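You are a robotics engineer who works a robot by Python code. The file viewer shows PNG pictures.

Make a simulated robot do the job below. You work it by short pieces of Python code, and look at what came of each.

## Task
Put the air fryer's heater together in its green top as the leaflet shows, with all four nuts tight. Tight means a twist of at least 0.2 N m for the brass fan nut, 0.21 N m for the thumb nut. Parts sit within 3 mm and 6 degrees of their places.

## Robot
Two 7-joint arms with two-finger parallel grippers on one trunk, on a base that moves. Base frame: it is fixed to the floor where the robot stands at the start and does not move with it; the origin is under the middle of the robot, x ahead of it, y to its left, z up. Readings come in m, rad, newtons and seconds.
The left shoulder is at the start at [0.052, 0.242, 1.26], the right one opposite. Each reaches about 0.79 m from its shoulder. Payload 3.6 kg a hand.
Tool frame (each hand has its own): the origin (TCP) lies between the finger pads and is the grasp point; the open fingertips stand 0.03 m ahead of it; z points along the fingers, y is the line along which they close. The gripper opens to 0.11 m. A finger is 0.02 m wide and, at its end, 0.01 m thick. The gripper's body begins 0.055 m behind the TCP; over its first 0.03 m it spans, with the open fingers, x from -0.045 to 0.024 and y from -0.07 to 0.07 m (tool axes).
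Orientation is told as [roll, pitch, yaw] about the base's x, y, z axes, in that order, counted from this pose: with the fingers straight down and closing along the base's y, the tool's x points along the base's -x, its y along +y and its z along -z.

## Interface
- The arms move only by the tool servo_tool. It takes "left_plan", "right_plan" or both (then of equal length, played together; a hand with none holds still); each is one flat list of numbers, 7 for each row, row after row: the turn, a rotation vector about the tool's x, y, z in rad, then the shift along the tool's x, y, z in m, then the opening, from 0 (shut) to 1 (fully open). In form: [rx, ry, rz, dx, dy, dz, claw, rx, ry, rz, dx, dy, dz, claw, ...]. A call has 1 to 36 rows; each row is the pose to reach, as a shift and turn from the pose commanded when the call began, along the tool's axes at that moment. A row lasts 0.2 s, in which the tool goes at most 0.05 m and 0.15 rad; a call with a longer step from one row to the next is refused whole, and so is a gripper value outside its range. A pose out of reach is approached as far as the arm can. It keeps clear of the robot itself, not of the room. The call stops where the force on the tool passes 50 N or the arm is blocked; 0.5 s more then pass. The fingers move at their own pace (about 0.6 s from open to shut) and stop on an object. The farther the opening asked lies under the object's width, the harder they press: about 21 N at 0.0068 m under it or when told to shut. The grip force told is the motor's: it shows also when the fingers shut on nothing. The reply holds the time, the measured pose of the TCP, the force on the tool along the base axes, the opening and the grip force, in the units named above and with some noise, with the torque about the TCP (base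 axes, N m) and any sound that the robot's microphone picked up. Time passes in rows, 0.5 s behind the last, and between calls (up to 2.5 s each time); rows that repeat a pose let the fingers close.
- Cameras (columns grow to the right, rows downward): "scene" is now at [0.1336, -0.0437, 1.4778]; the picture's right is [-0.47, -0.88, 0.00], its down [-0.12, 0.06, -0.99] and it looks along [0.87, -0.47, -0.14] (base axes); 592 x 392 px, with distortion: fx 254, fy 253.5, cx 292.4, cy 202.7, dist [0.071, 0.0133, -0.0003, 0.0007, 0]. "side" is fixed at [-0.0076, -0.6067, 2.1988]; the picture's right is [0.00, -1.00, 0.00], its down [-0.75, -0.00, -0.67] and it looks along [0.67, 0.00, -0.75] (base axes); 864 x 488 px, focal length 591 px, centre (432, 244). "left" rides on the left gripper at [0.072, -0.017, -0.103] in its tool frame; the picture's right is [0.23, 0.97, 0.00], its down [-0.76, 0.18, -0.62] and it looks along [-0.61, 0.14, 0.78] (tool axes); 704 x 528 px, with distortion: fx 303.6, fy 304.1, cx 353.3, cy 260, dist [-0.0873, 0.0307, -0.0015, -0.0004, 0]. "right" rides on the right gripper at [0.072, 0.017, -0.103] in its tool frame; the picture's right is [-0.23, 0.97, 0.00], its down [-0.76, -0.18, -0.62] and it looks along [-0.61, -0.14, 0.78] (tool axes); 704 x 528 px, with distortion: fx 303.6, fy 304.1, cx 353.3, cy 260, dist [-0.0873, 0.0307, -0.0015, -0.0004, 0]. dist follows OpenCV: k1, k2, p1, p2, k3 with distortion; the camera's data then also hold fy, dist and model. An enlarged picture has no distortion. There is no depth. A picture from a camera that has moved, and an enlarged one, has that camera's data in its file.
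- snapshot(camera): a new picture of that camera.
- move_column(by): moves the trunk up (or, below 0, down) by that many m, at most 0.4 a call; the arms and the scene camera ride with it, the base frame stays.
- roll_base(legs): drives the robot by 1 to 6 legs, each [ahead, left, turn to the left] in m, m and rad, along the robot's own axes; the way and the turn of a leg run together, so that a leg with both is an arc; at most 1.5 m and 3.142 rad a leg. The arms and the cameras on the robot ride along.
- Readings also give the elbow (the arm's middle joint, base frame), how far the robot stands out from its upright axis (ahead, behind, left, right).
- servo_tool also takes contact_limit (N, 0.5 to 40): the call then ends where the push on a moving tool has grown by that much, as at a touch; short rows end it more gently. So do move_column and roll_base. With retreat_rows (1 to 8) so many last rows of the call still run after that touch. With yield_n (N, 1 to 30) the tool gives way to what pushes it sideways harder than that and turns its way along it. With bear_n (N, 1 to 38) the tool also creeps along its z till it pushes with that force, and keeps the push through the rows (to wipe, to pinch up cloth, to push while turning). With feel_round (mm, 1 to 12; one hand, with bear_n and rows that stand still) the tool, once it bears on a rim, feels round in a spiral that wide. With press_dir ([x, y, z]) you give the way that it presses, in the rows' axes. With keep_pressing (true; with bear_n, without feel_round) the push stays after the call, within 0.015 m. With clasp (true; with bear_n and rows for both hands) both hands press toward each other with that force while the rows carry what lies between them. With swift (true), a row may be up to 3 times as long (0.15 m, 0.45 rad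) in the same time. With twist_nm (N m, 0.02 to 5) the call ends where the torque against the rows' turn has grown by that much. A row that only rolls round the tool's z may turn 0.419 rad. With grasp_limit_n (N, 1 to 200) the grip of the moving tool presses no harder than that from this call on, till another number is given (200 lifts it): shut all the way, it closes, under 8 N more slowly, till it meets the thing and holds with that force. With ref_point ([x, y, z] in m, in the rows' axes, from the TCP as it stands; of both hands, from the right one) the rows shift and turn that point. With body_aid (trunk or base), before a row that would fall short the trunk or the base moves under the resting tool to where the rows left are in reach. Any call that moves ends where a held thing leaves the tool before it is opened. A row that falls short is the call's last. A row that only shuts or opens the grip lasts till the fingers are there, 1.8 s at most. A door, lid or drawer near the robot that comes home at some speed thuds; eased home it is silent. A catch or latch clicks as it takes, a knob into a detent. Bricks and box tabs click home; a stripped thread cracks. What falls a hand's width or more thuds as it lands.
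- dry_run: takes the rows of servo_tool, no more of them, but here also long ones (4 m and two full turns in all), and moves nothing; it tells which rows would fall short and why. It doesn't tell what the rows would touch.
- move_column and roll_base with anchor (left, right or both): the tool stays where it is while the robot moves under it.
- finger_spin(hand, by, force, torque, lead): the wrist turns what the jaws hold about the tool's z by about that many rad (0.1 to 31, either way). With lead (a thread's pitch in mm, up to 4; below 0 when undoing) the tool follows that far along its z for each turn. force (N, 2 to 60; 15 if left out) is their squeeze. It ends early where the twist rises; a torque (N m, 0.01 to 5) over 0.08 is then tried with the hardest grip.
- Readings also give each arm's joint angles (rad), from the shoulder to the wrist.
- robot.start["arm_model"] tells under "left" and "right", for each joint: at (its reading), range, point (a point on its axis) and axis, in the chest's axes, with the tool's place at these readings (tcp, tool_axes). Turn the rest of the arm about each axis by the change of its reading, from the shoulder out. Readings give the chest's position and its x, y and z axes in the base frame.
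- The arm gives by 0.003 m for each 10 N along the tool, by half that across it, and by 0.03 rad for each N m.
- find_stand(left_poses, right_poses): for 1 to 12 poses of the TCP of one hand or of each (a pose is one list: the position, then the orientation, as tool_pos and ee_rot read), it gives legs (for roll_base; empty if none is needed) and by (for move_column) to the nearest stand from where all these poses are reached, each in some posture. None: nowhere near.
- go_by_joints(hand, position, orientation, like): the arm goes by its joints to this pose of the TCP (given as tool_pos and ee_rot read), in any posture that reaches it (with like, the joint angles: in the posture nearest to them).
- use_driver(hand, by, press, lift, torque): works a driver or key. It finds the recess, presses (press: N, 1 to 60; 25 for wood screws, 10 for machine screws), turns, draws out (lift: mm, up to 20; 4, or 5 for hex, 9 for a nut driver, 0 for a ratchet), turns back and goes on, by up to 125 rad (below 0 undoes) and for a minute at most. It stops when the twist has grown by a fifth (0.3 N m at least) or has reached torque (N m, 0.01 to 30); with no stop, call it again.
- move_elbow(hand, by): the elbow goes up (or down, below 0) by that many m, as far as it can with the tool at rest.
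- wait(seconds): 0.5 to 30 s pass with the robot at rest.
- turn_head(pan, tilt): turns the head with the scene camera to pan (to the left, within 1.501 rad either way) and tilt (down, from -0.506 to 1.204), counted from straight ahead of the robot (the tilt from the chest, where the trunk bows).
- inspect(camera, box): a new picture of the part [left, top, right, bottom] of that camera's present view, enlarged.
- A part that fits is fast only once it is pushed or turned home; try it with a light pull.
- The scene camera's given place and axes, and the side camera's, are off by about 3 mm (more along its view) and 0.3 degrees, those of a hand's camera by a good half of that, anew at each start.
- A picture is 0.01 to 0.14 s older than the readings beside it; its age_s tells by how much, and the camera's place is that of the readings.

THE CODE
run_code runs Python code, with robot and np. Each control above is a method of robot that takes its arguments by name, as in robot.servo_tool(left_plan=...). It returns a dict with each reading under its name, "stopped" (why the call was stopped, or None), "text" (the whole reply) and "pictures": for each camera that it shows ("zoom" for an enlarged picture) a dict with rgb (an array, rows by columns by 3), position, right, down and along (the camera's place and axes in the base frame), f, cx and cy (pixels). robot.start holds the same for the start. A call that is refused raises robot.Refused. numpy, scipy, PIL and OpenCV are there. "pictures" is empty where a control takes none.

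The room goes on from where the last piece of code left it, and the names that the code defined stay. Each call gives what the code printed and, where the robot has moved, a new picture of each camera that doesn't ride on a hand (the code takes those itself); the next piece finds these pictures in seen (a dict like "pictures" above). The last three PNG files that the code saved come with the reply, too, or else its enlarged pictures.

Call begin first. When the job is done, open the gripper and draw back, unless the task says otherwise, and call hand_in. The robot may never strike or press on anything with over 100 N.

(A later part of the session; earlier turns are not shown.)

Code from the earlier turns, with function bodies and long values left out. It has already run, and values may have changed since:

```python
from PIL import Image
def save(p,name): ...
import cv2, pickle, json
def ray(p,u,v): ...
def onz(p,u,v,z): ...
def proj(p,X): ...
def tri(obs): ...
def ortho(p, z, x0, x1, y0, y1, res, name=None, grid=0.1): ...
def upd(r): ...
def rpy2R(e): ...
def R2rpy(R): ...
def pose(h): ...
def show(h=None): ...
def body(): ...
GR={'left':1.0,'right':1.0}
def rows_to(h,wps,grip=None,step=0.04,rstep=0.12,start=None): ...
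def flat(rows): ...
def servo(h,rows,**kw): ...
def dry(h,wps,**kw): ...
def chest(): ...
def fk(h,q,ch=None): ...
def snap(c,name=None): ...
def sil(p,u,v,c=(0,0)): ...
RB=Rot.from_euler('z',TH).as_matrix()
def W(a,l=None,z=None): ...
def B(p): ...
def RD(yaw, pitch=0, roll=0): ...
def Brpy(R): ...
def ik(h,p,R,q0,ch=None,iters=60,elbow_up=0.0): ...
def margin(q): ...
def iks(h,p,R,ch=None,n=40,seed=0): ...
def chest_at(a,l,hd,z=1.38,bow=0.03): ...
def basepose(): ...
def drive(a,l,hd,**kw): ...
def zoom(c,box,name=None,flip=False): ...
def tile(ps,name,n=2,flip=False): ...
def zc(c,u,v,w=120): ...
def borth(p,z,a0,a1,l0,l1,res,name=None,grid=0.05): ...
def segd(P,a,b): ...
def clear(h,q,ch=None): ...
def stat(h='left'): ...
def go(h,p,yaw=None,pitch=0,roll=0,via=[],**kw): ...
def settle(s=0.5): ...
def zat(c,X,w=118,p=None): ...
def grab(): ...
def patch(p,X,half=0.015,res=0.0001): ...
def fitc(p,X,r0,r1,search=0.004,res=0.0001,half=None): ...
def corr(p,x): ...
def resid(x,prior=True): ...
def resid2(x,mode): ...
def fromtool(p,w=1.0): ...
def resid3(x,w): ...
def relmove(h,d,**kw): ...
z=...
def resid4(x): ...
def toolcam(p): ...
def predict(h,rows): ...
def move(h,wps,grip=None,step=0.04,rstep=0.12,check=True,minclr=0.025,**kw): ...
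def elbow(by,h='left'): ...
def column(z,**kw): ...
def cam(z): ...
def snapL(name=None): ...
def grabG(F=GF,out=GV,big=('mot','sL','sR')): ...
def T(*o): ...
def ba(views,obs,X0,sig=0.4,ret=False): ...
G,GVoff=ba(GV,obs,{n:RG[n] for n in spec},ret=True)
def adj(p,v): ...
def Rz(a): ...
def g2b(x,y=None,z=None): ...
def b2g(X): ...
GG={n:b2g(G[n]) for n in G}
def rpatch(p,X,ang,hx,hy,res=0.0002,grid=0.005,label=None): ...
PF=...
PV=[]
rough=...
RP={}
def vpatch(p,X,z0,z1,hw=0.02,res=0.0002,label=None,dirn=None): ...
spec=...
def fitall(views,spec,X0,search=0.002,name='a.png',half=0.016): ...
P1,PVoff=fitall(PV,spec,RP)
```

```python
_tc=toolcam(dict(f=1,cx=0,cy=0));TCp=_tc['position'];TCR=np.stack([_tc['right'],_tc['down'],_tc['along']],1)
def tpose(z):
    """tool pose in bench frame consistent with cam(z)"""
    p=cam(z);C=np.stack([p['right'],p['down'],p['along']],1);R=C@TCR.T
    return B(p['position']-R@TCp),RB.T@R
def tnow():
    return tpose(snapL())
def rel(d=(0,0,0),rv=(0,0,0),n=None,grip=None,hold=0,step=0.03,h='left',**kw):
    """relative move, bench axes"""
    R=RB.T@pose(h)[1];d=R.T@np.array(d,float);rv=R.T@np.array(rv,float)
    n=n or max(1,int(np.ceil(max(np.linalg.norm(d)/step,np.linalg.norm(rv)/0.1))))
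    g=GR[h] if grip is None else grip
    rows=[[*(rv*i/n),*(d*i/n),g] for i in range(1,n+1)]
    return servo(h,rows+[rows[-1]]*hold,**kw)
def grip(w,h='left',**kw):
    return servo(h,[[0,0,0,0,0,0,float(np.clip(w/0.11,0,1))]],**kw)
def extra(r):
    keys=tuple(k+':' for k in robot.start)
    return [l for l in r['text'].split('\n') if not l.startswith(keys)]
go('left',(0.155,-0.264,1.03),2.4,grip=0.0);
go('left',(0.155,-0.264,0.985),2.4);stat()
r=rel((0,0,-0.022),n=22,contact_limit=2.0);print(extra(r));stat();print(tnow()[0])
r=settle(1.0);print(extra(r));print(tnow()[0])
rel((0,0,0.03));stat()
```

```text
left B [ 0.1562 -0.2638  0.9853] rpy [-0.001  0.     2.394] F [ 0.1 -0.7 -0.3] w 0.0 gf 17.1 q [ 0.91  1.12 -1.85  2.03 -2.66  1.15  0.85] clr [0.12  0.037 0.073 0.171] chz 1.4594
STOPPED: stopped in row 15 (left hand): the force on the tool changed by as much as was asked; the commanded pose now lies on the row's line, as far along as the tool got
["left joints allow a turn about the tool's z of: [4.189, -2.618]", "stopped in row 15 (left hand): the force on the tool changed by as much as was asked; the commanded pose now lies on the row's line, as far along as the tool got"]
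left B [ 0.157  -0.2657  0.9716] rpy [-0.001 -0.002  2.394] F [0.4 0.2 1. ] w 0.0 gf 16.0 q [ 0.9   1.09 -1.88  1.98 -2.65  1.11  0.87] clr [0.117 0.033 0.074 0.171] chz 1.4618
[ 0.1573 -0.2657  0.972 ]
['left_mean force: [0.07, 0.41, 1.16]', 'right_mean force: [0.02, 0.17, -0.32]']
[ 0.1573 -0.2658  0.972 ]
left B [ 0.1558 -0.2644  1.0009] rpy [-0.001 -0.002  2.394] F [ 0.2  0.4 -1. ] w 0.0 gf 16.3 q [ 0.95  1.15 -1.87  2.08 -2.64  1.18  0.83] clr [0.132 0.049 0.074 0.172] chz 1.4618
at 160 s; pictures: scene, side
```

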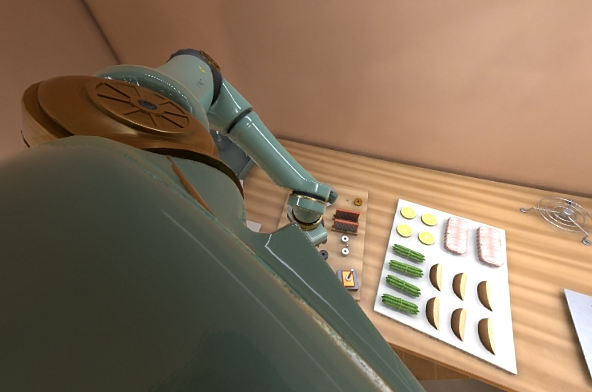

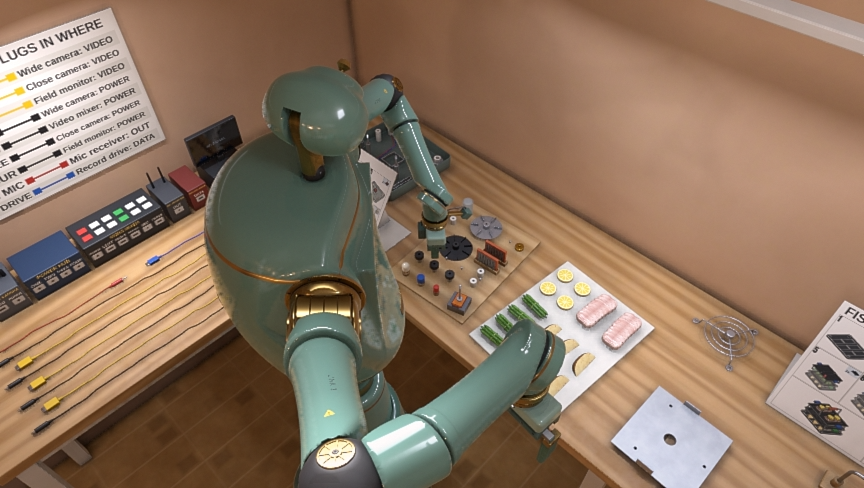

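```python
TIP=0.0295
go('left',(0.14,-0.26,1.04),1.64,grip=0.04/0.11);elbow(0.15);stat()
print(predict('left',rows_to('left',[(W(0.0932,-0.2137,1.02),None),(W(0.0932,-0.2137,0.957),None)])))
go('left',(0.0932,-0.2137,1.00),1.64);stat()
settle();z=zat('left',(0.0932,-0.2137,0.94));save(z,'a.png');print(tpose(z)[0])
```

```text
left B [ 0.1402 -0.2584  1.0413] rpy [0.001 0.003 1.648] F [-0.1  0.1  0.7] w 0.04 gf 0.0 q [ 1.55  1.08 -2.51  2.26 -2.6   1.04  0.4 ] clr [0.197 0.088 0.069 0.189] chz 1.4561
(array([0.1281, 0.0217, 0.016 , 0.1398]), array([ 1.1086,  1.0451, -2.379 ,  2.1185, -2.8423,  0.9849,  0.6005]))
Traceback (most recent call last):
  File "code42", line 5, in <module>
    go('left',(0.0932,-0.2137,1.00),1.64);stat()
    ~~^^^^^^^^^^^^^^^^^^^^^^^^^^^^^^^^^^^
  File "code23", line 4, in go
    return move(h,list(via)+[(W(p),R)],**kw)
  File "code32", line 13, in move
    if 'every row is in reach' not in t: raise Exception(t)
                                         ^^^^^^^^^^^^^^^^^^
Exception: left hand would fall short: row 2 (row 2: joint 5 at its end (1 is at the shoulder); short by 0.01 m and 0.0 rad; another posture of the arm reaches the last pose; with body_aid the robot looks for a place from which the rows are in reach)
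at 163 s; pictures: scene, side
```

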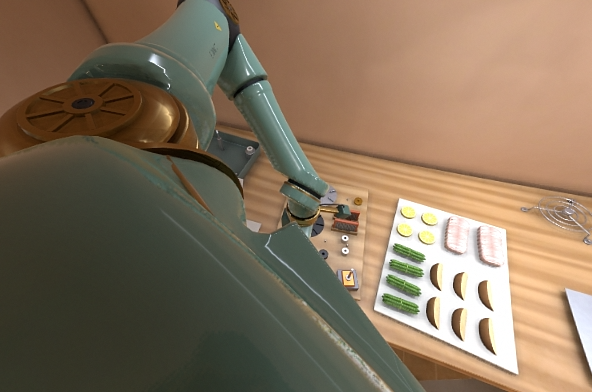

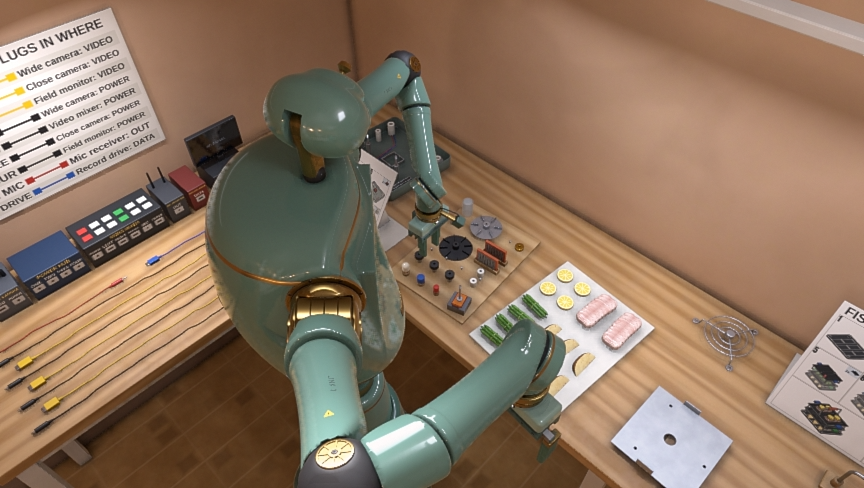

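```python
go('left',(0.22,-0.28,1.13),1.64);stat()
r=drive(-0.37,-0.36,-0.7);stat()
elbow(0.1);stat()
print(predict('left',rows_to('left',[(W(0.0932,-0.2137,1.06),RD(1.64)),(W(0.0932,-0.2137,0.957),None)])))
go('left',(0.0932,-0.2137,1.00),1.64,via=[(W(0.0932,-0.2137,1.06),RD(1.64))],minclr=0.01);stat()
settle();z=zat('left',(0.0932,-0.2137,0.94));save(z,'a.png');print(tpose(z)[0])
```

```text
left B [ 0.2205 -0.28    1.1314] rpy [0.003 0.002 1.637] F [0.7 0.5 0.6] w 0.04 gf 0.1 q [ 1.65  1.28 -2.16  2.18 -2.25  1.34 -0.21] clr [0.217 0.151 0.094 0.221] chz 1.4596
drive None [-0.3655 -0.3535 -0.703 ]
left B [ 0.0848 -0.2996  1.1292] rpy [ 0.004 -0.001  1.638] F [ 0.9 -0.5 -1.5] w 0.04 gf 0.1 q [ 1.65  1.27 -2.16  2.18 -2.25  1.34 -0.2 ] clr [0.232 0.177 0.119 0.251] chz 1.4603
left B [ 0.0829 -0.3013  1.1311] rpy [0.002 0.001 1.638] F [ 0.4 -0.1 -0.4] w 0.04 gf 0.1 q [ 1.95  1.18 -2.53  2.18 -2.15  1.16 -0.1 ] clr [0.263 0.188 0.12  0.252] chz 1.4593
(array([0.1834, 0.0581, 0.0229, 0.1434]), array([ 1.3562,  1.1109, -2.4891,  1.7748, -2.3036,  0.6273,  0.0861]))
left B [ 0.095  -0.2137  0.9997] rpy [ 0.002 -0.001  1.638] F [-0.1 -0.2 -0.6] w 0.04 gf 0.1 q [ 1.25  1.3  -2.19  1.9  -2.33  0.88 -0.16] clr [0.2   0.068 0.022 0.146] chz 1.4599
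[ 0.0953 -0.214   0.9996]
at 169 s; pictures: scene, side, a.png
```

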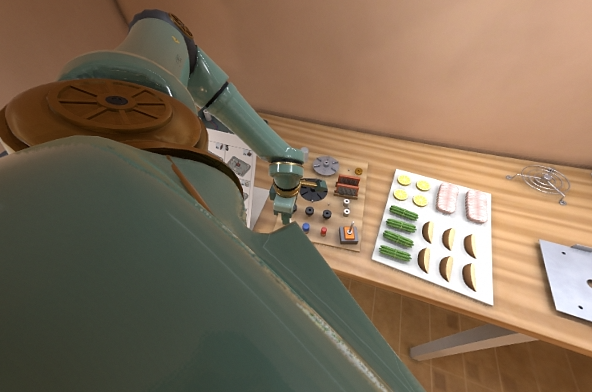

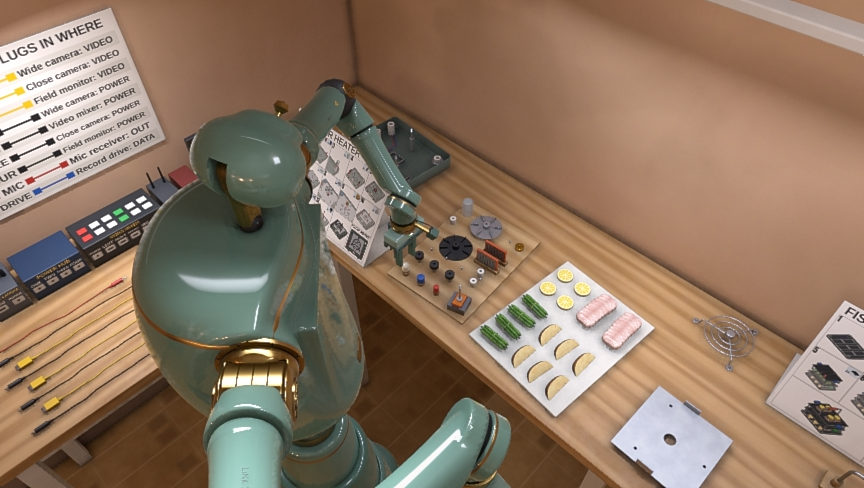

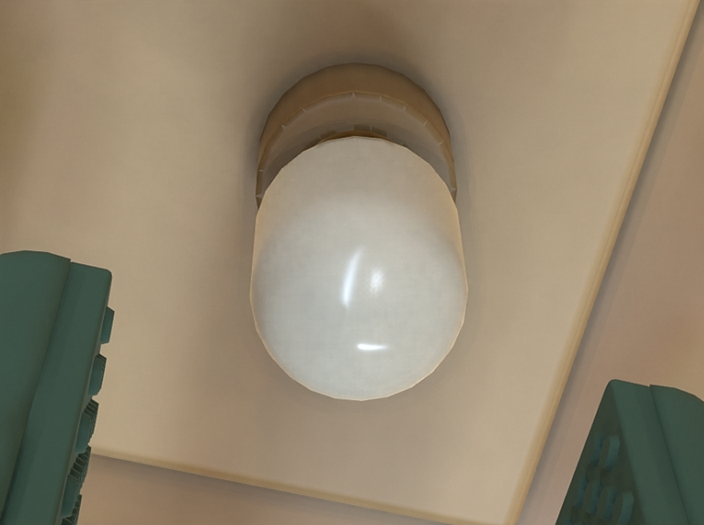

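```python
def draw(z,items,name=None,p=None):
    """items: ('c',X,r) circles (horizontal, bench) | ('p',X) | ('l',[X..])"""
    p=p or cam(z);im=z['rgb'].copy();th=np.linspace(0,2*np.pi,49)
    for it in items:
        col=it[3] if len(it)>3 else (255,0,0)
        if it[0]=='c':
            P=np.array(it[1])+it[2]*np.stack([np.cos(th),np.sin(th),0*th],1)
            for u,v in proj(p,W(P)): cv2.circle(im,(int(round(u)),int(round(v))),1,col,-1)
        elif it[0]=='p':
            u,v=proj(p,W(it[1]))[0];cv2.drawMarker(im,(int(round(u)),int(round(v))),col,cv2.MARKER_CROSS,10)
        elif it[0]=='l':
            cv2.polylines(im,[np.round(proj(p,W(np.array(it[1])))).astype(np.int32)],False,col,1,cv2.LINE_AA)
    if name: Image.fromarray(im).save(name)
    return im
def at(X,z): return np.array([X[0],X[1],z])
def see(X,r0,r1,search=0.003,w=118):
    """measure a horizontal circle; returns centre, radius, tool pos, tool R, vis, zoom"""
    z=zat('left',X,w);c,r,v=fitc(cam(z),X,r0,r1,search);t,R=tpose(z);return c,r,t,R,v,z
c,r,t,R,v,zb=see(RP['blue'],0.0104,0.0114);off=c-RP['blue'];print(off,r,t)
Xb=np.array([0.0932,-0.2137,0])+off
draw(z,[('c',at(Xb,0.909),0.0108),('c',at(Xb,0.919),0.0108),('c',at(Xb,0.931),0.0103,(0,0,255)),('c',at(Xb,0.944),0.0103,(0,0,255))],'a.png')
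```

```text
[-0.0007  0.0001  0.    ] 0.010822659506111464 [ 0.0953 -0.214   0.9996]
at 169 s; pictures: a.png
```

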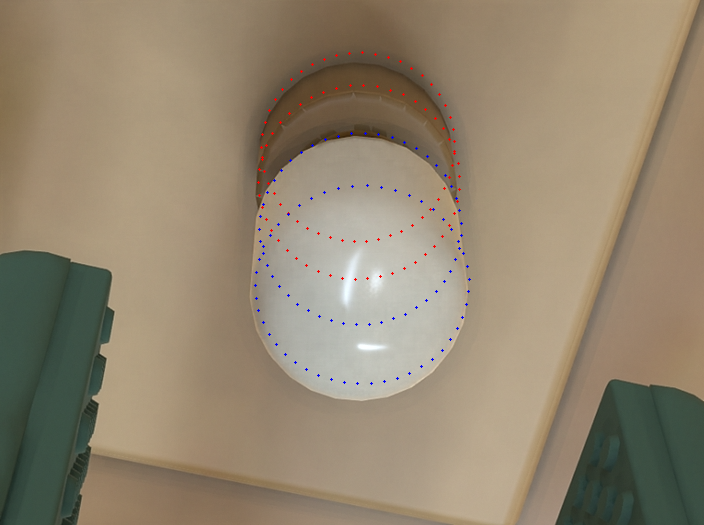

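```python
t,R=tnow();d=at(Xb+[0.0002,0.0005,0],0.957)-t;print(d)
rel((d[0],d[1],-0.01));r=rel((0,0,d[2]+0.01),n=4,contact_limit=4);stat()
settle();z=zat('left',at(Xb,0.935));print(tpose(z)[0])
r=grip(0,grasp_limit_n=10);print(extra(r));settle(1.0);stat()
z2=zat('left',at(Xb,0.935))
r=rel((0,0,0.03),n=10,contact_limit=8);print(extra(r));settle();stat()
z3=zat('left',at(Xb,0.955))
tile([z,z2,z3],'a.png',2)
```

```text
[-0.0025  0.0008 -0.0426]
left B [ 0.0924 -0.2112  0.9566] rpy [ 0.002 -0.001  1.638] F [-0.1  0.1  0.3] w 0.04 gf 0.0 q [ 1.12  1.2  -2.17  1.77 -2.34  0.75 -0.07] clr [0.174 0.056 0.021 0.142] chz 1.4599
[ 0.0925 -0.2121  0.9559]
['left_mean force: [0.09, 0.07, 0.04]', 'right_mean force: [-0.16, 0.16, -0.03]', "left joints allow a turn about the tool's z of: [3.142, -3.316]"]
left B [ 0.0922 -0.2112  0.9568] rpy [ 0.002 -0.001  1.638] F [-0.7 -0.4 -0.3] w 0.0202 gf 10.2 q [ 1.12  1.2  -2.17  1.77 -2.34  0.75 -0.07] clr [0.174 0.056 0.021 0.142] chz 1.4599
["left joints allow a turn about the tool's z of: [2.967, -3.316]"]
left B [ 0.0926 -0.2122  0.9869] rpy [ 0.002 -0.001  1.638] F [-0.3 -1.  -0.2] w 0.0202 gf 9.9 q [ 1.2   1.28 -2.16  1.87 -2.34  0.85 -0.14] clr [0.193 0.065 0.022 0.145] chz 1.4599
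at 177 s; pictures: scene, side, a.png
```

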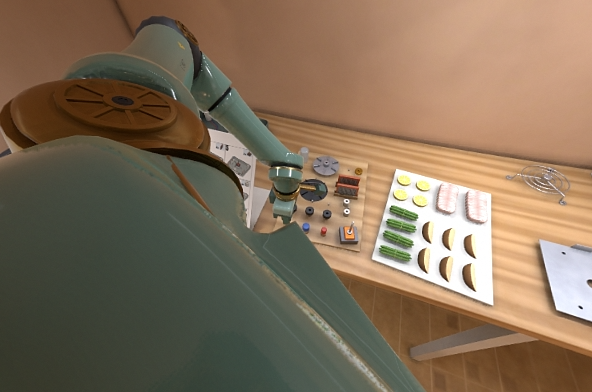

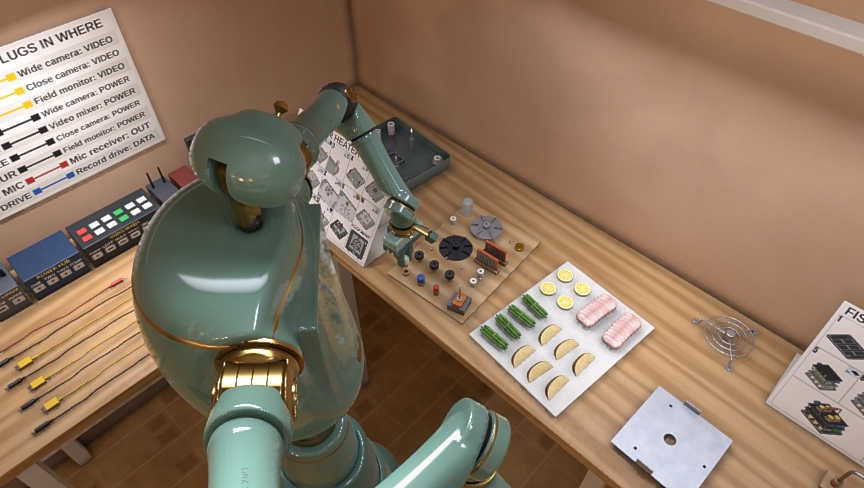

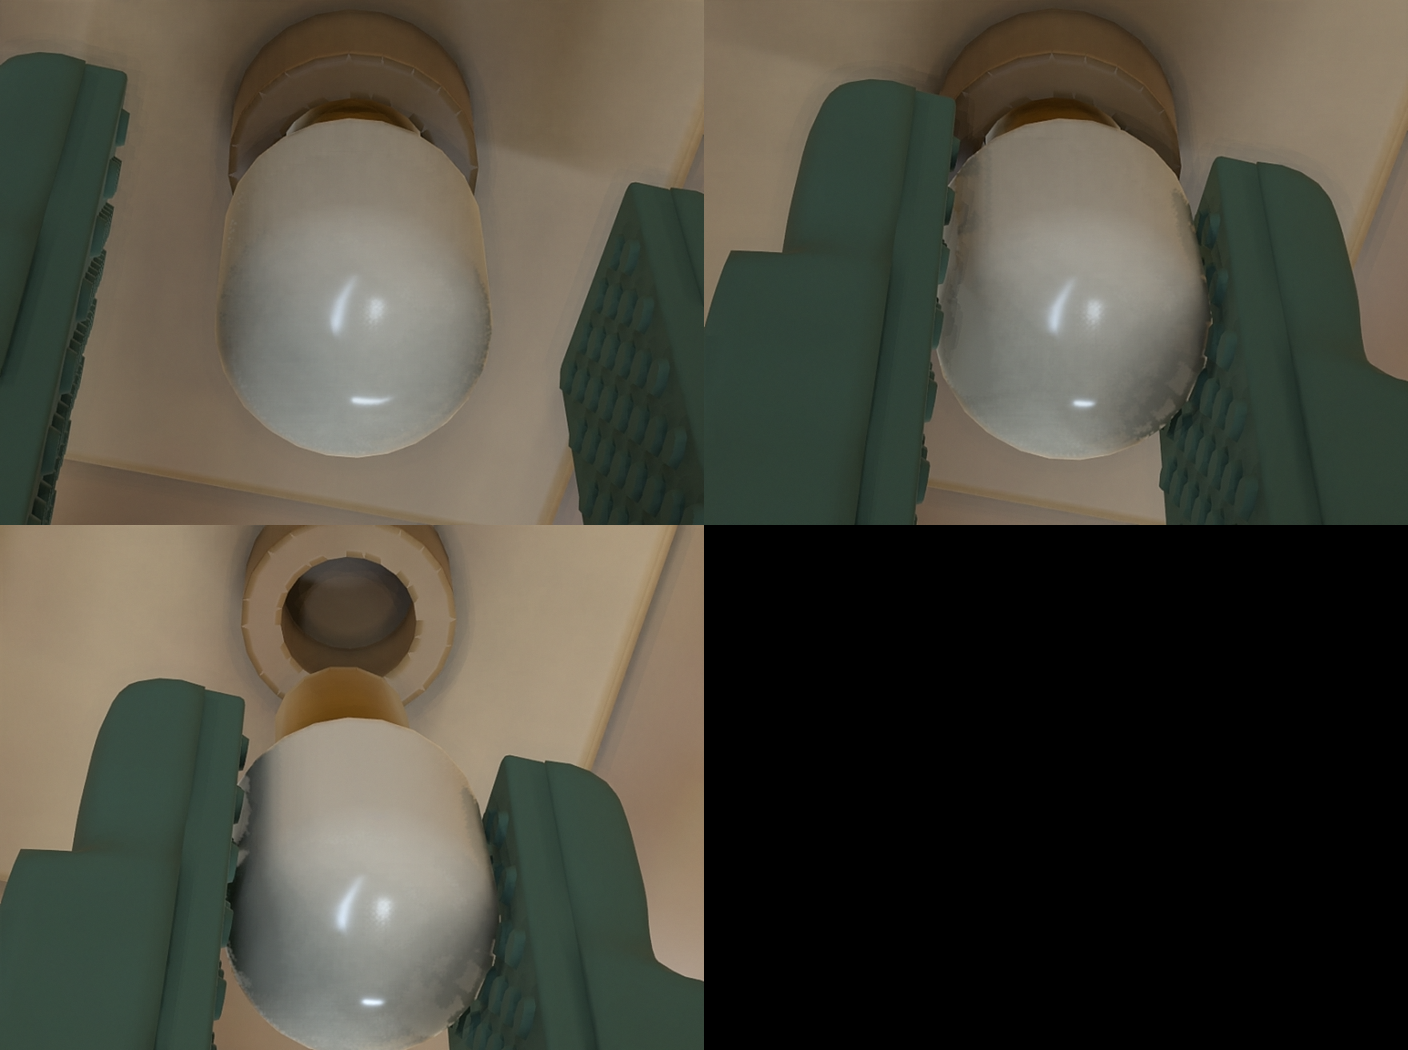

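```python
def tdraw(z,items,name=None):
    """overlay given in the tool frame"""
    t,R=tpose(z);out=[];th=np.linspace(0,2*np.pi,49);im=z['rgb'].copy();p=cam(z)
    for it in items:
        col=it[3] if len(it)>3 else (255,0,0)
        if it[0]=='c':
            P=np.array(it[1])+it[2]*np.stack([np.cos(th),np.sin(th),0*th],1)
            for u,v in proj(p,W(t+P@R.T)): cv2.circle(im,(int(round(u)),int(round(v))),1,col,-1)
        elif it[0]=='l': cv2.polylines(im,[np.round(proj(p,W(t+np.array(it[1])@R.T))).astype(np.int32)],False,col,1,cv2.LINE_AA)
    if name: Image.fromarray(im).save(name)
    return im
def intool(z,u,v,zt):
    o,d=ray(toolcam(z),u,v);return o+d*(zt-o[2])/d[2]
def circ3(P):
    P=np.array(P);A=np.c_[2*P[:,:2],np.ones(len(P))];s=np.linalg.lstsq(A,(P[:,:2]**2).sum(1),rcond=None)[0]
    return s[:2],np.sqrt(s[2]+s[:2]@s[:2])
c,r,t,R,v,zb=see(at(Xb,0.9195),0.0060,0.0072);print(c,r,'in tool',R.T@(c-t))
print(circ3([intool(z3,u,v-525,0.0460) for u,v in [(277,715),(288,691),(307,675),(330,667),(356,667),(381,677),(398,695),(408,720)]]))
tile([tdraw(z3,[('c',(0,0,0.046),0.006)]),v],'a.png')
go('left',(0.10,-0.28,1.13),1.64,via=[(W(0.0932,-0.2137,1.04),None)],minclr=0.01);stat()
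go('left',(0.22,-0.34,1.15),1.64);stat()
```

```text
[ 0.0928 -0.213   0.9195] 0.006766767610495146 in tool [0.0006 0.0001 0.0672]
(array([-0.0004, -0.0003]), np.float64(0.006043033522849))
left B [ 0.1007 -0.28    1.1296] rpy [0.002 0.003 1.639] F [-0.1  0.2 -1.1] w 0.0202 gf 9.4 q [ 1.49  1.37 -1.98  2.15 -2.27  1.38 -0.34] clr [0.229 0.162 0.094 0.226] chz 1.4607
left B [ 0.2157 -0.3412  1.1514] rpy [-0.007  0.     1.64 ] F [0.3 0.8 0.4] w 0.0202 gf 9.9 q [ 1.56  1.09 -1.93  1.64 -2.02  1.42 -0.65] clr [0.223 0.186 0.154 0.284] chz 1.4613
at 180 s; pictures: scene, side, a.png
```

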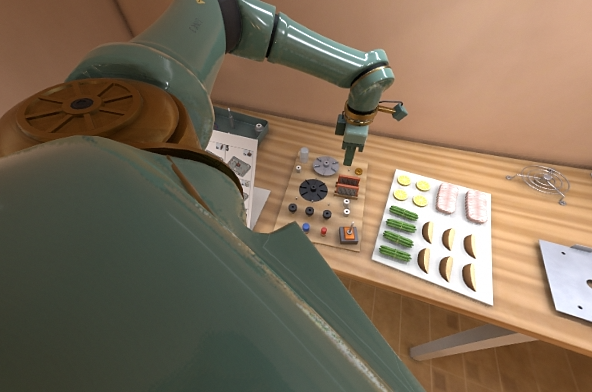

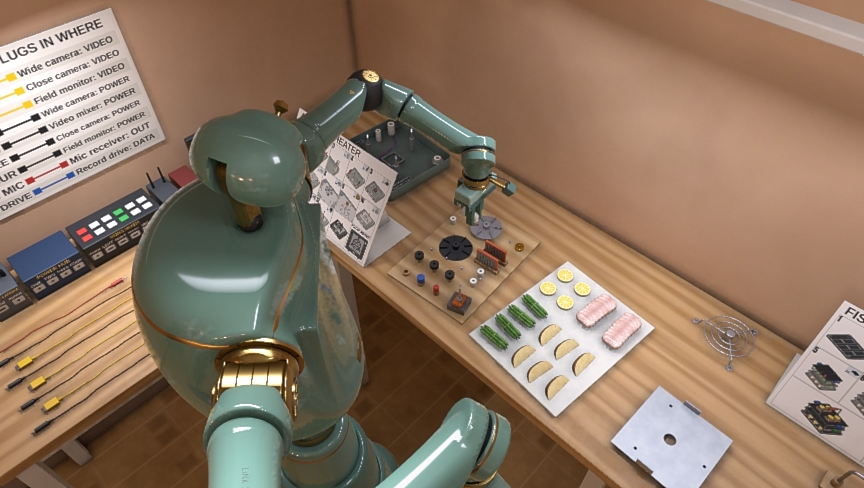

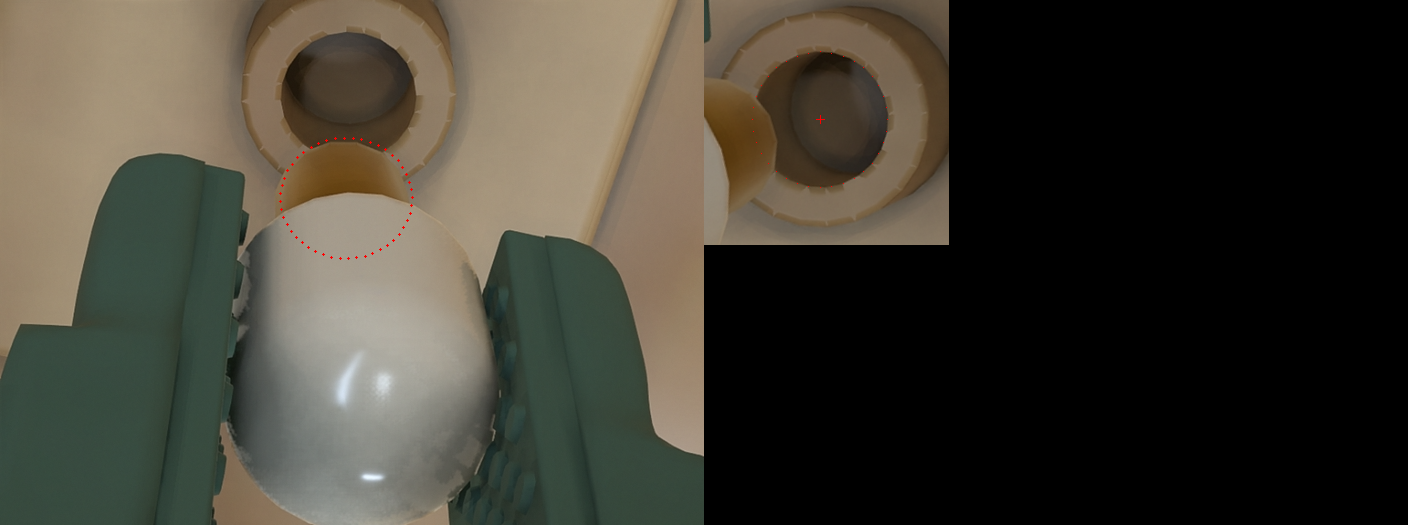

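```python
def towork(a=-0.163,l=-0.188,hd=-0.7):
    drive(a-0.025,l-0.025,hd);drive(a,l,hd);settle()
towork();stat()
elbow(0.08);stat()
X=G['bulb']
go('left',at(X,1.03),1.64,via=[(W(at(X,1.12)),RD(1.64))]);stat()
settle();c,r,t,R,v,z=see(X,0.006,0.007);print(c-X,r,R.T@(c-t),R[:,2]);tile([z,v],'a.png')
```

```text
drive None [-0.1904 -0.2172 -0.698 ]
drive None [-0.1649 -0.1873 -0.701 ]
left B [ 0.4193 -0.1717  1.1513] rpy [-0.007 -0.004  1.641] F [-0.1 -0.1  0. ] w 0.0202 gf 9.5 q [ 1.56  1.1  -1.93  1.64 -2.02  1.42 -0.65] clr [0.218 0.227 0.168 0.256] chz 1.4604
left B [ 0.4195 -0.1692  1.1502] rpy [-0.006 -0.001  1.643] F [0.  0.7 0.3] w 0.0202 gf 10.2 q [ 1.98  0.92 -2.57  1.64 -1.62  1.05 -0.56] clr [0.251 0.237 0.166 0.255] chz 1.4605
left B [0.4867 0.0388 1.0295] rpy [-0.001  0.     1.641] F [-0.1  0.4 -0.8] w 0.0201 gf 10.5 q [ 1.31  1.23 -2.11  1.14 -1.52  0.95 -1.23] clr [0.19  0.184 0.206 0.277] chz 1.4595
[ 0.001  -0.0016  0.    ] 0.006267816795893323 [0.0008 0.0008 0.0781] [ 0.0019  0.0003 -1.    ]
at 188 s; pictures: scene, side, a.png
```

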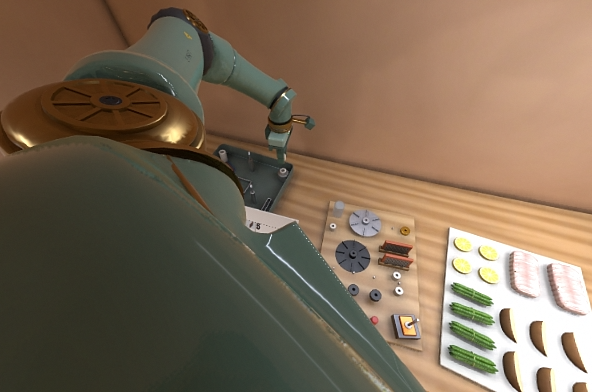

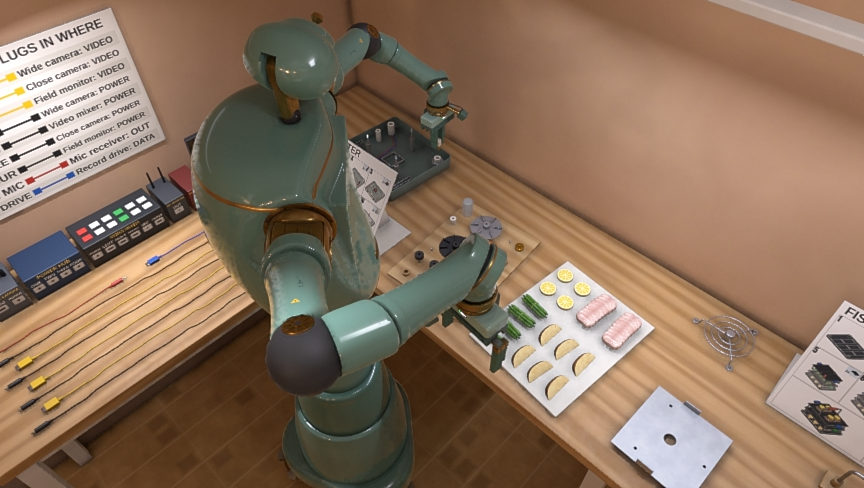

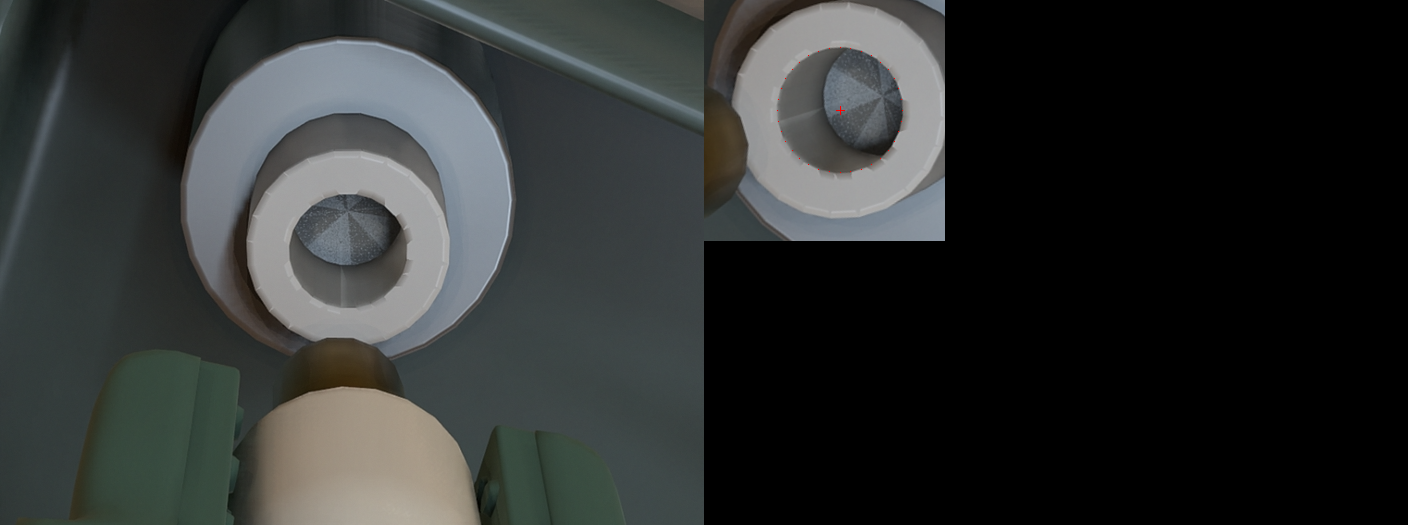

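```python
def align(X,r0,r1,held=(0,0,0.046),tol=0.00025,it=4,search=0.003,w=118,dz=None):
    """move so that the tool-frame point 'held' is vertically over the circle's centre"""
    for i in range(it):
        settle();c,r,t,R,v,z=see(X,r0,r1,search,w);h=t+R@np.array(held);d=c-h
        print('align',(d*1000).round(2),'r %.2f'%(r*1000),'c',c,'tilt',R[:2,2].round(4))
        if np.linalg.norm(d[:2])<tol or i==it-1: break
        rel((d[0],d[1],0))
    return c,t,R,v,z
h=t+R@np.array([0.0001,-0.0002,0.046]);d=c-h
rel((d[0],d[1],d[2]+0.005),n=3)
c,t,R,v,z=align(X,0.0102,0.0112,(0.0001,-0.0002,0.046))
tile([tdraw(z,[('c',(0.0001,-0.0002,0.046),0.006),('c',(0.0001,-0.0002,(R.T@(c-t))[2]),0.00627,(0,255,0))]),v],'a.png')
```

```text
align [ 0.12  1.8  -6.2 ] r 10.74 c [0.4874 0.0375 0.9514] tilt [0.0014 0.0003]
align [ 0.18  0.24 -6.39] r 10.76 c [0.4866 0.037  0.9514] tilt [ 0.0008 -0.0004]
align [ 0.19  0.34 -6.39] r 10.76 c [0.4866 0.0369 0.9514] tilt [ 0.0008 -0.0004]
align [-0.69 -0.78 -7.01] r 10.76 c [0.4876 0.0375 0.9514] tilt [ 0.0018 -0.0005]
at 193 s; pictures: scene, side, a.png
```

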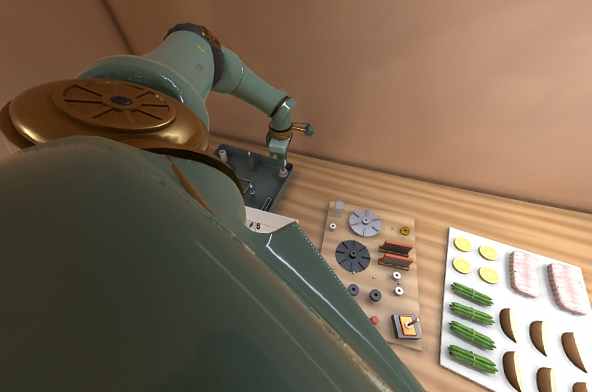

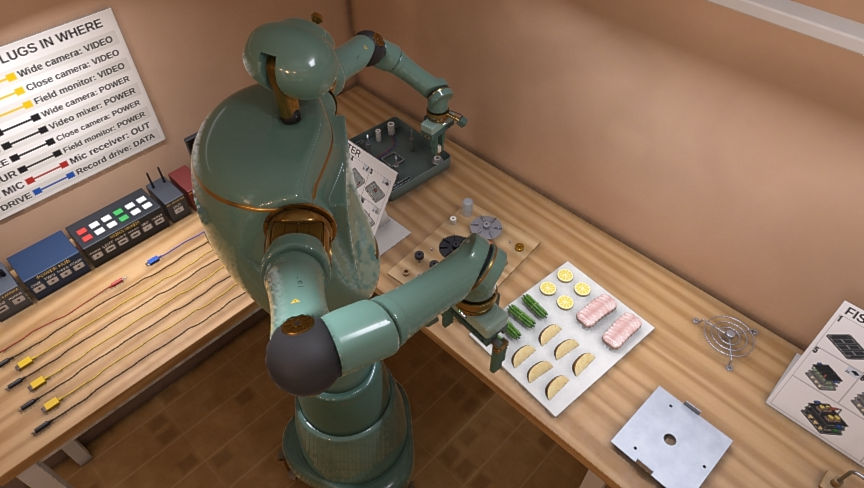

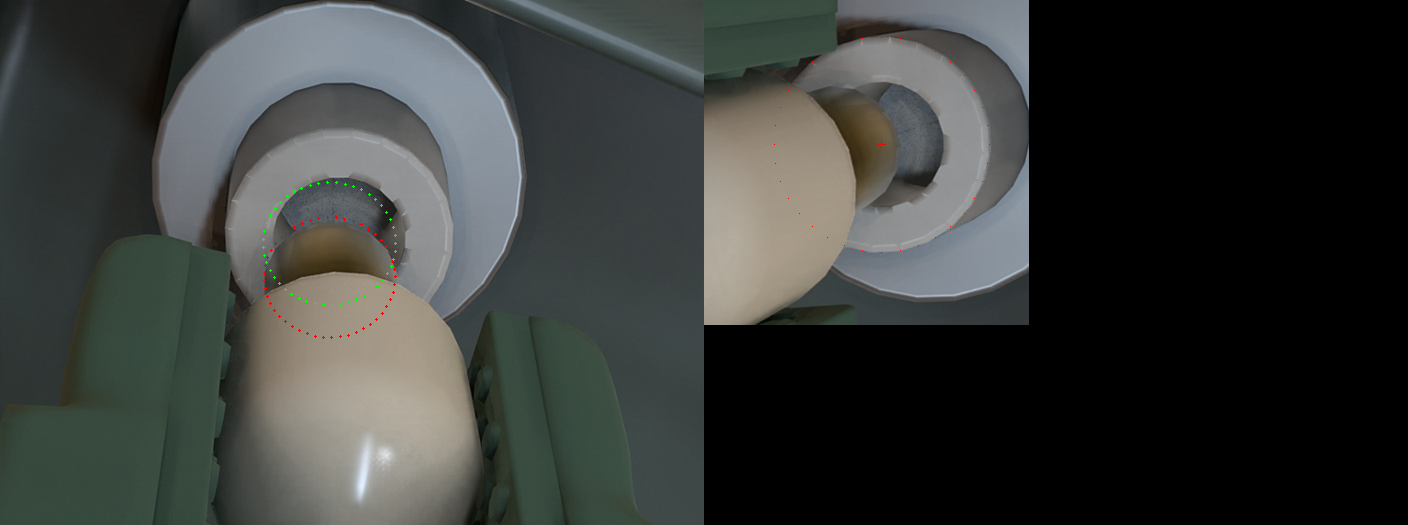

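```python
HB=np.array([-0.0001,-0.0002,0.046])
d=c-(t+R@HB)
rel((d[0],d[1],-0.0045),n=2)
c,t,R,v,z=align(X,0.0102,0.0112,HB,it=1)
tile([tdraw(z,[('c',HB,0.006),('c',(HB[0],HB[1],(R.T@(c-t))[2]),0.00627,(0,255,0))]),v],'a.png')
```

```text
align [-0.73  0.25 -1.48] r 10.70 c [0.4876 0.037  0.9514] tilt [ 0.0009 -0.0004]
at 195 s; pictures: scene, side, a.png
```

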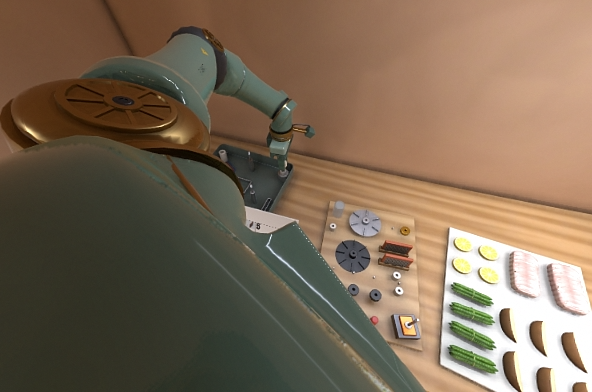

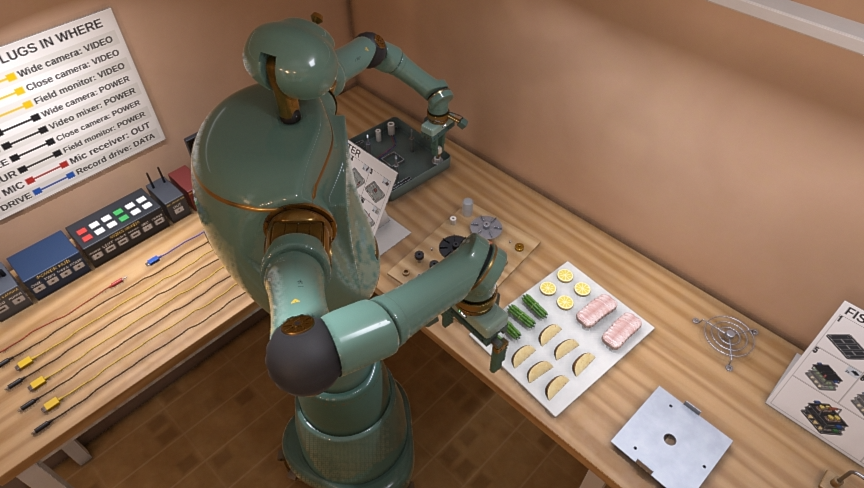

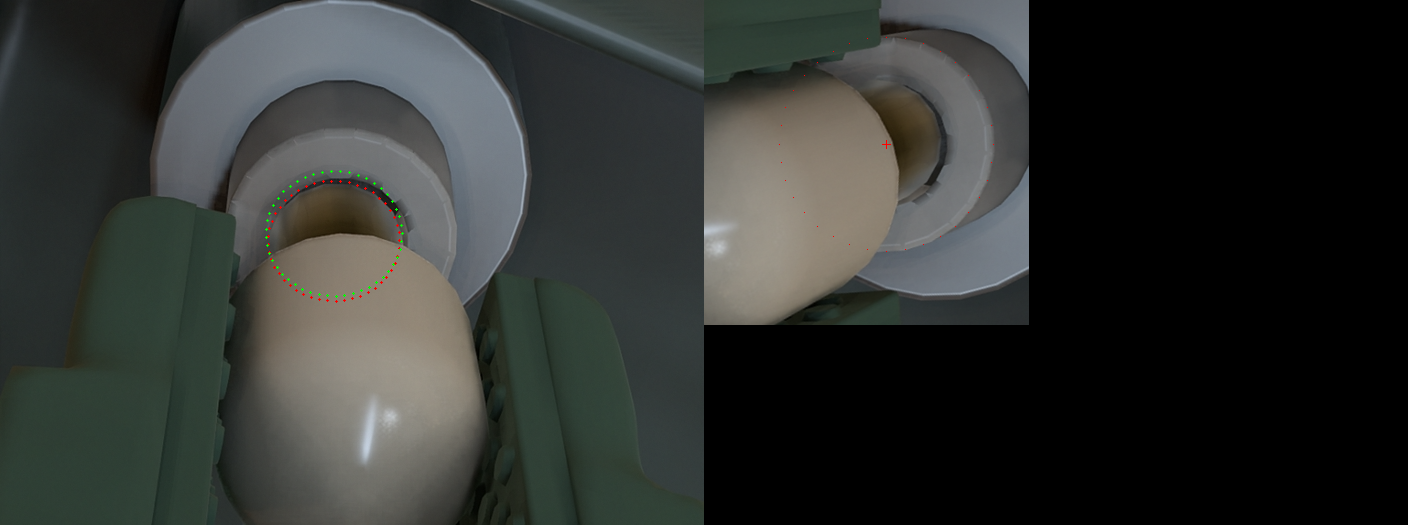

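```python
rel((-0.0007,0.0002,0.001))
c,t,R,v,z=align(X,0.0102,0.0112,HB,it=1)
d=c-(t+R@HB)
if np.linalg.norm(d[:2])<0.0006:
    r=rel((0,0,-0.016),n=16,contact_limit=4);print(extra(r));r=settle(1);stat();print(extra(r))
    c,t,R,v,z=align(X,0.0102,0.0112,HB,it=1)
save(z,'a.png')
```

```text
align [ 0.65  0.22 -3.39] r 10.75 c [0.4867 0.0371 0.9514] tilt [ 0.0022 -0.0004]
at 196 s; pictures: scene, side, a.png
```

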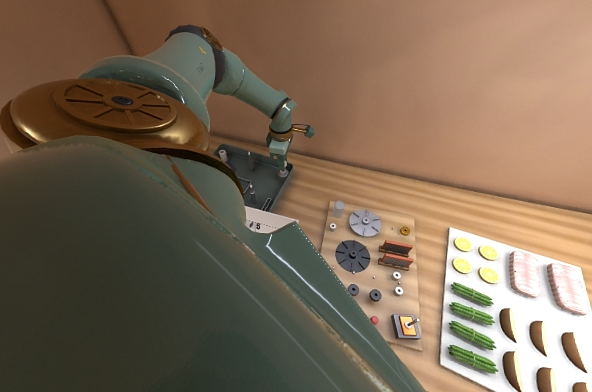

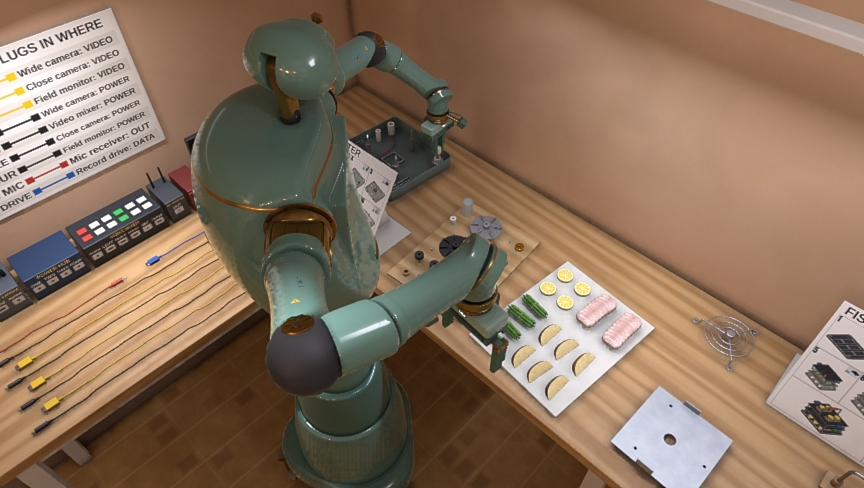

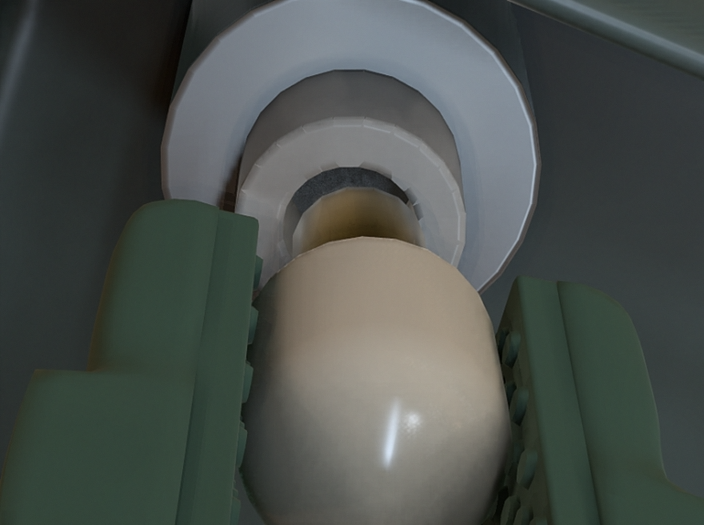

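```python
rel((0,0,-0.002))
c,t,R,v,z=align(X,0.0102,0.0112,HB,it=1)
d=c-(t+R@HB)
if np.linalg.norm(d[:2])<0.0006:
    r=rel((0,0,-0.015),n=15,contact_limit=4);print(extra(r));r=settle(1);stat();print(extra(r))
    c,t,R,v,z=align(X,0.0102,0.0112,HB,it=1)
save(z,'a.png')
```

```text
align [ 0.73 -0.08 -1.52] r 10.78 c [0.4867 0.0375 0.9514] tilt [0.0012 0.0004]
at 197 s; pictures: scene, side, a.png
```

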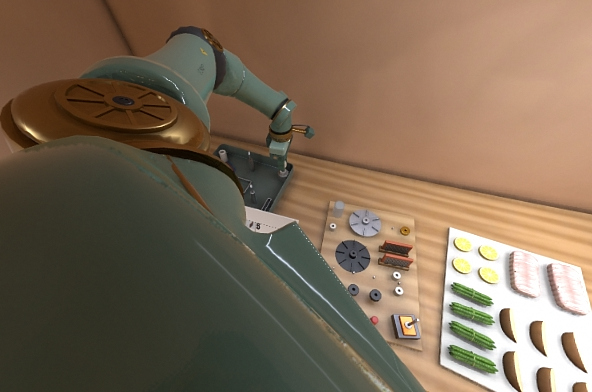

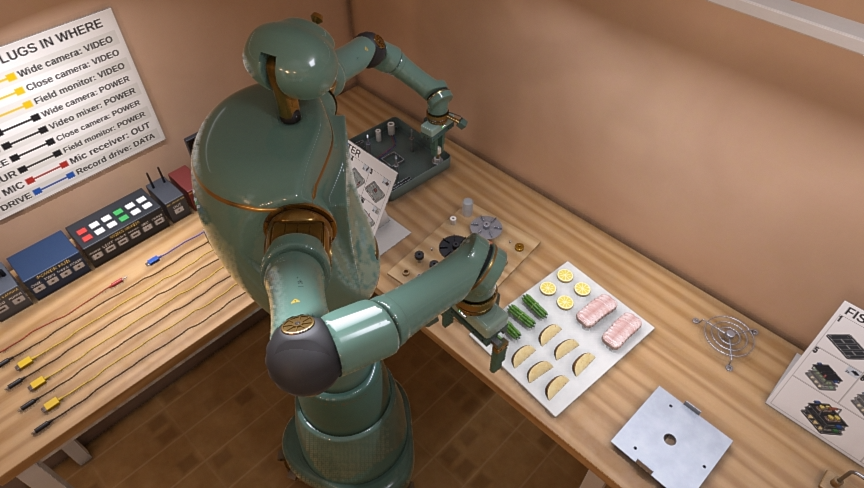

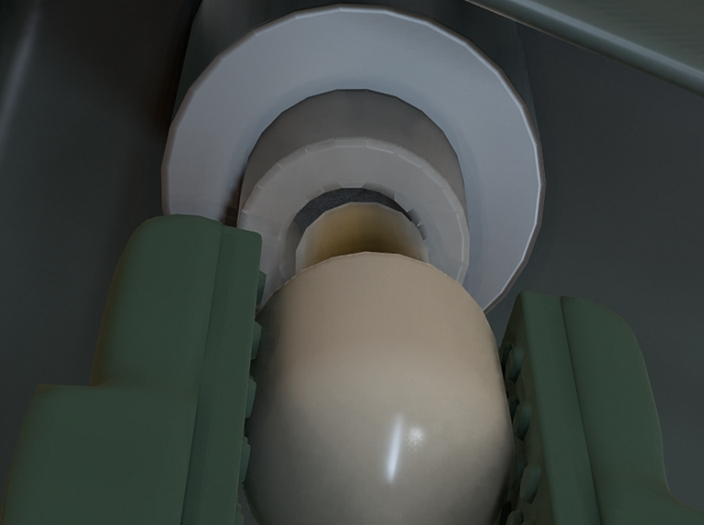

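```python
def path(ds,h='left',rv=None,**kw):
    R=RB.T@pose(h)[1];rv=np.zeros(3) if rv is None else R.T@np.array(rv,float)
    return servo(h,[[*rv,*(R.T@np.array(d,float)),GR[h]] for d in ds],**kw)
def wig(d,amp=0.002,up=0.002,rv=None,**kw):
    d=np.array(d,float);ds=[]
    for k,a in enumerate([1,1,0.8,0.7,0.55,0.45,0.35,0.25,0.15,0.1]):
        th=k*np.pi/2+0.4;ds.append(d+[amp*a*np.cos(th),amp*a*np.sin(th),up*min(1,a*1.5)])
    return path(ds+[d],rv=rv,**kw)
wig((0.0007,0,0.001));c,t,R,v,z=align(X,0.0102,0.0112,HB,it=1)
for i in range(3):
    wig((0,0,0));c,t,R,v,z=align(X,0.0102,0.0112,HB,it=1)
save(z,'a.png')
```

```text
align [-0.39  0.25 -1.8 ] r 10.72 c [0.4874 0.0377 0.9514] tilt [0.001  0.0001]
align [ 0.59 -0.71 -1.73] r 10.67 c [0.4871 0.0367 0.9514] tilt [0.001  0.0002]
align [ 0.54 -0.49 -2.25] r 10.70 c [0.4868 0.0379 0.9514] tilt [0.0017 0.0004]
align [-0.05 -0.23 -1.72] r 10.69 c [0.4871 0.0376 0.9514] tilt [0.0011 0.0003]
at 208 s; pictures: scene, side, a.png
```

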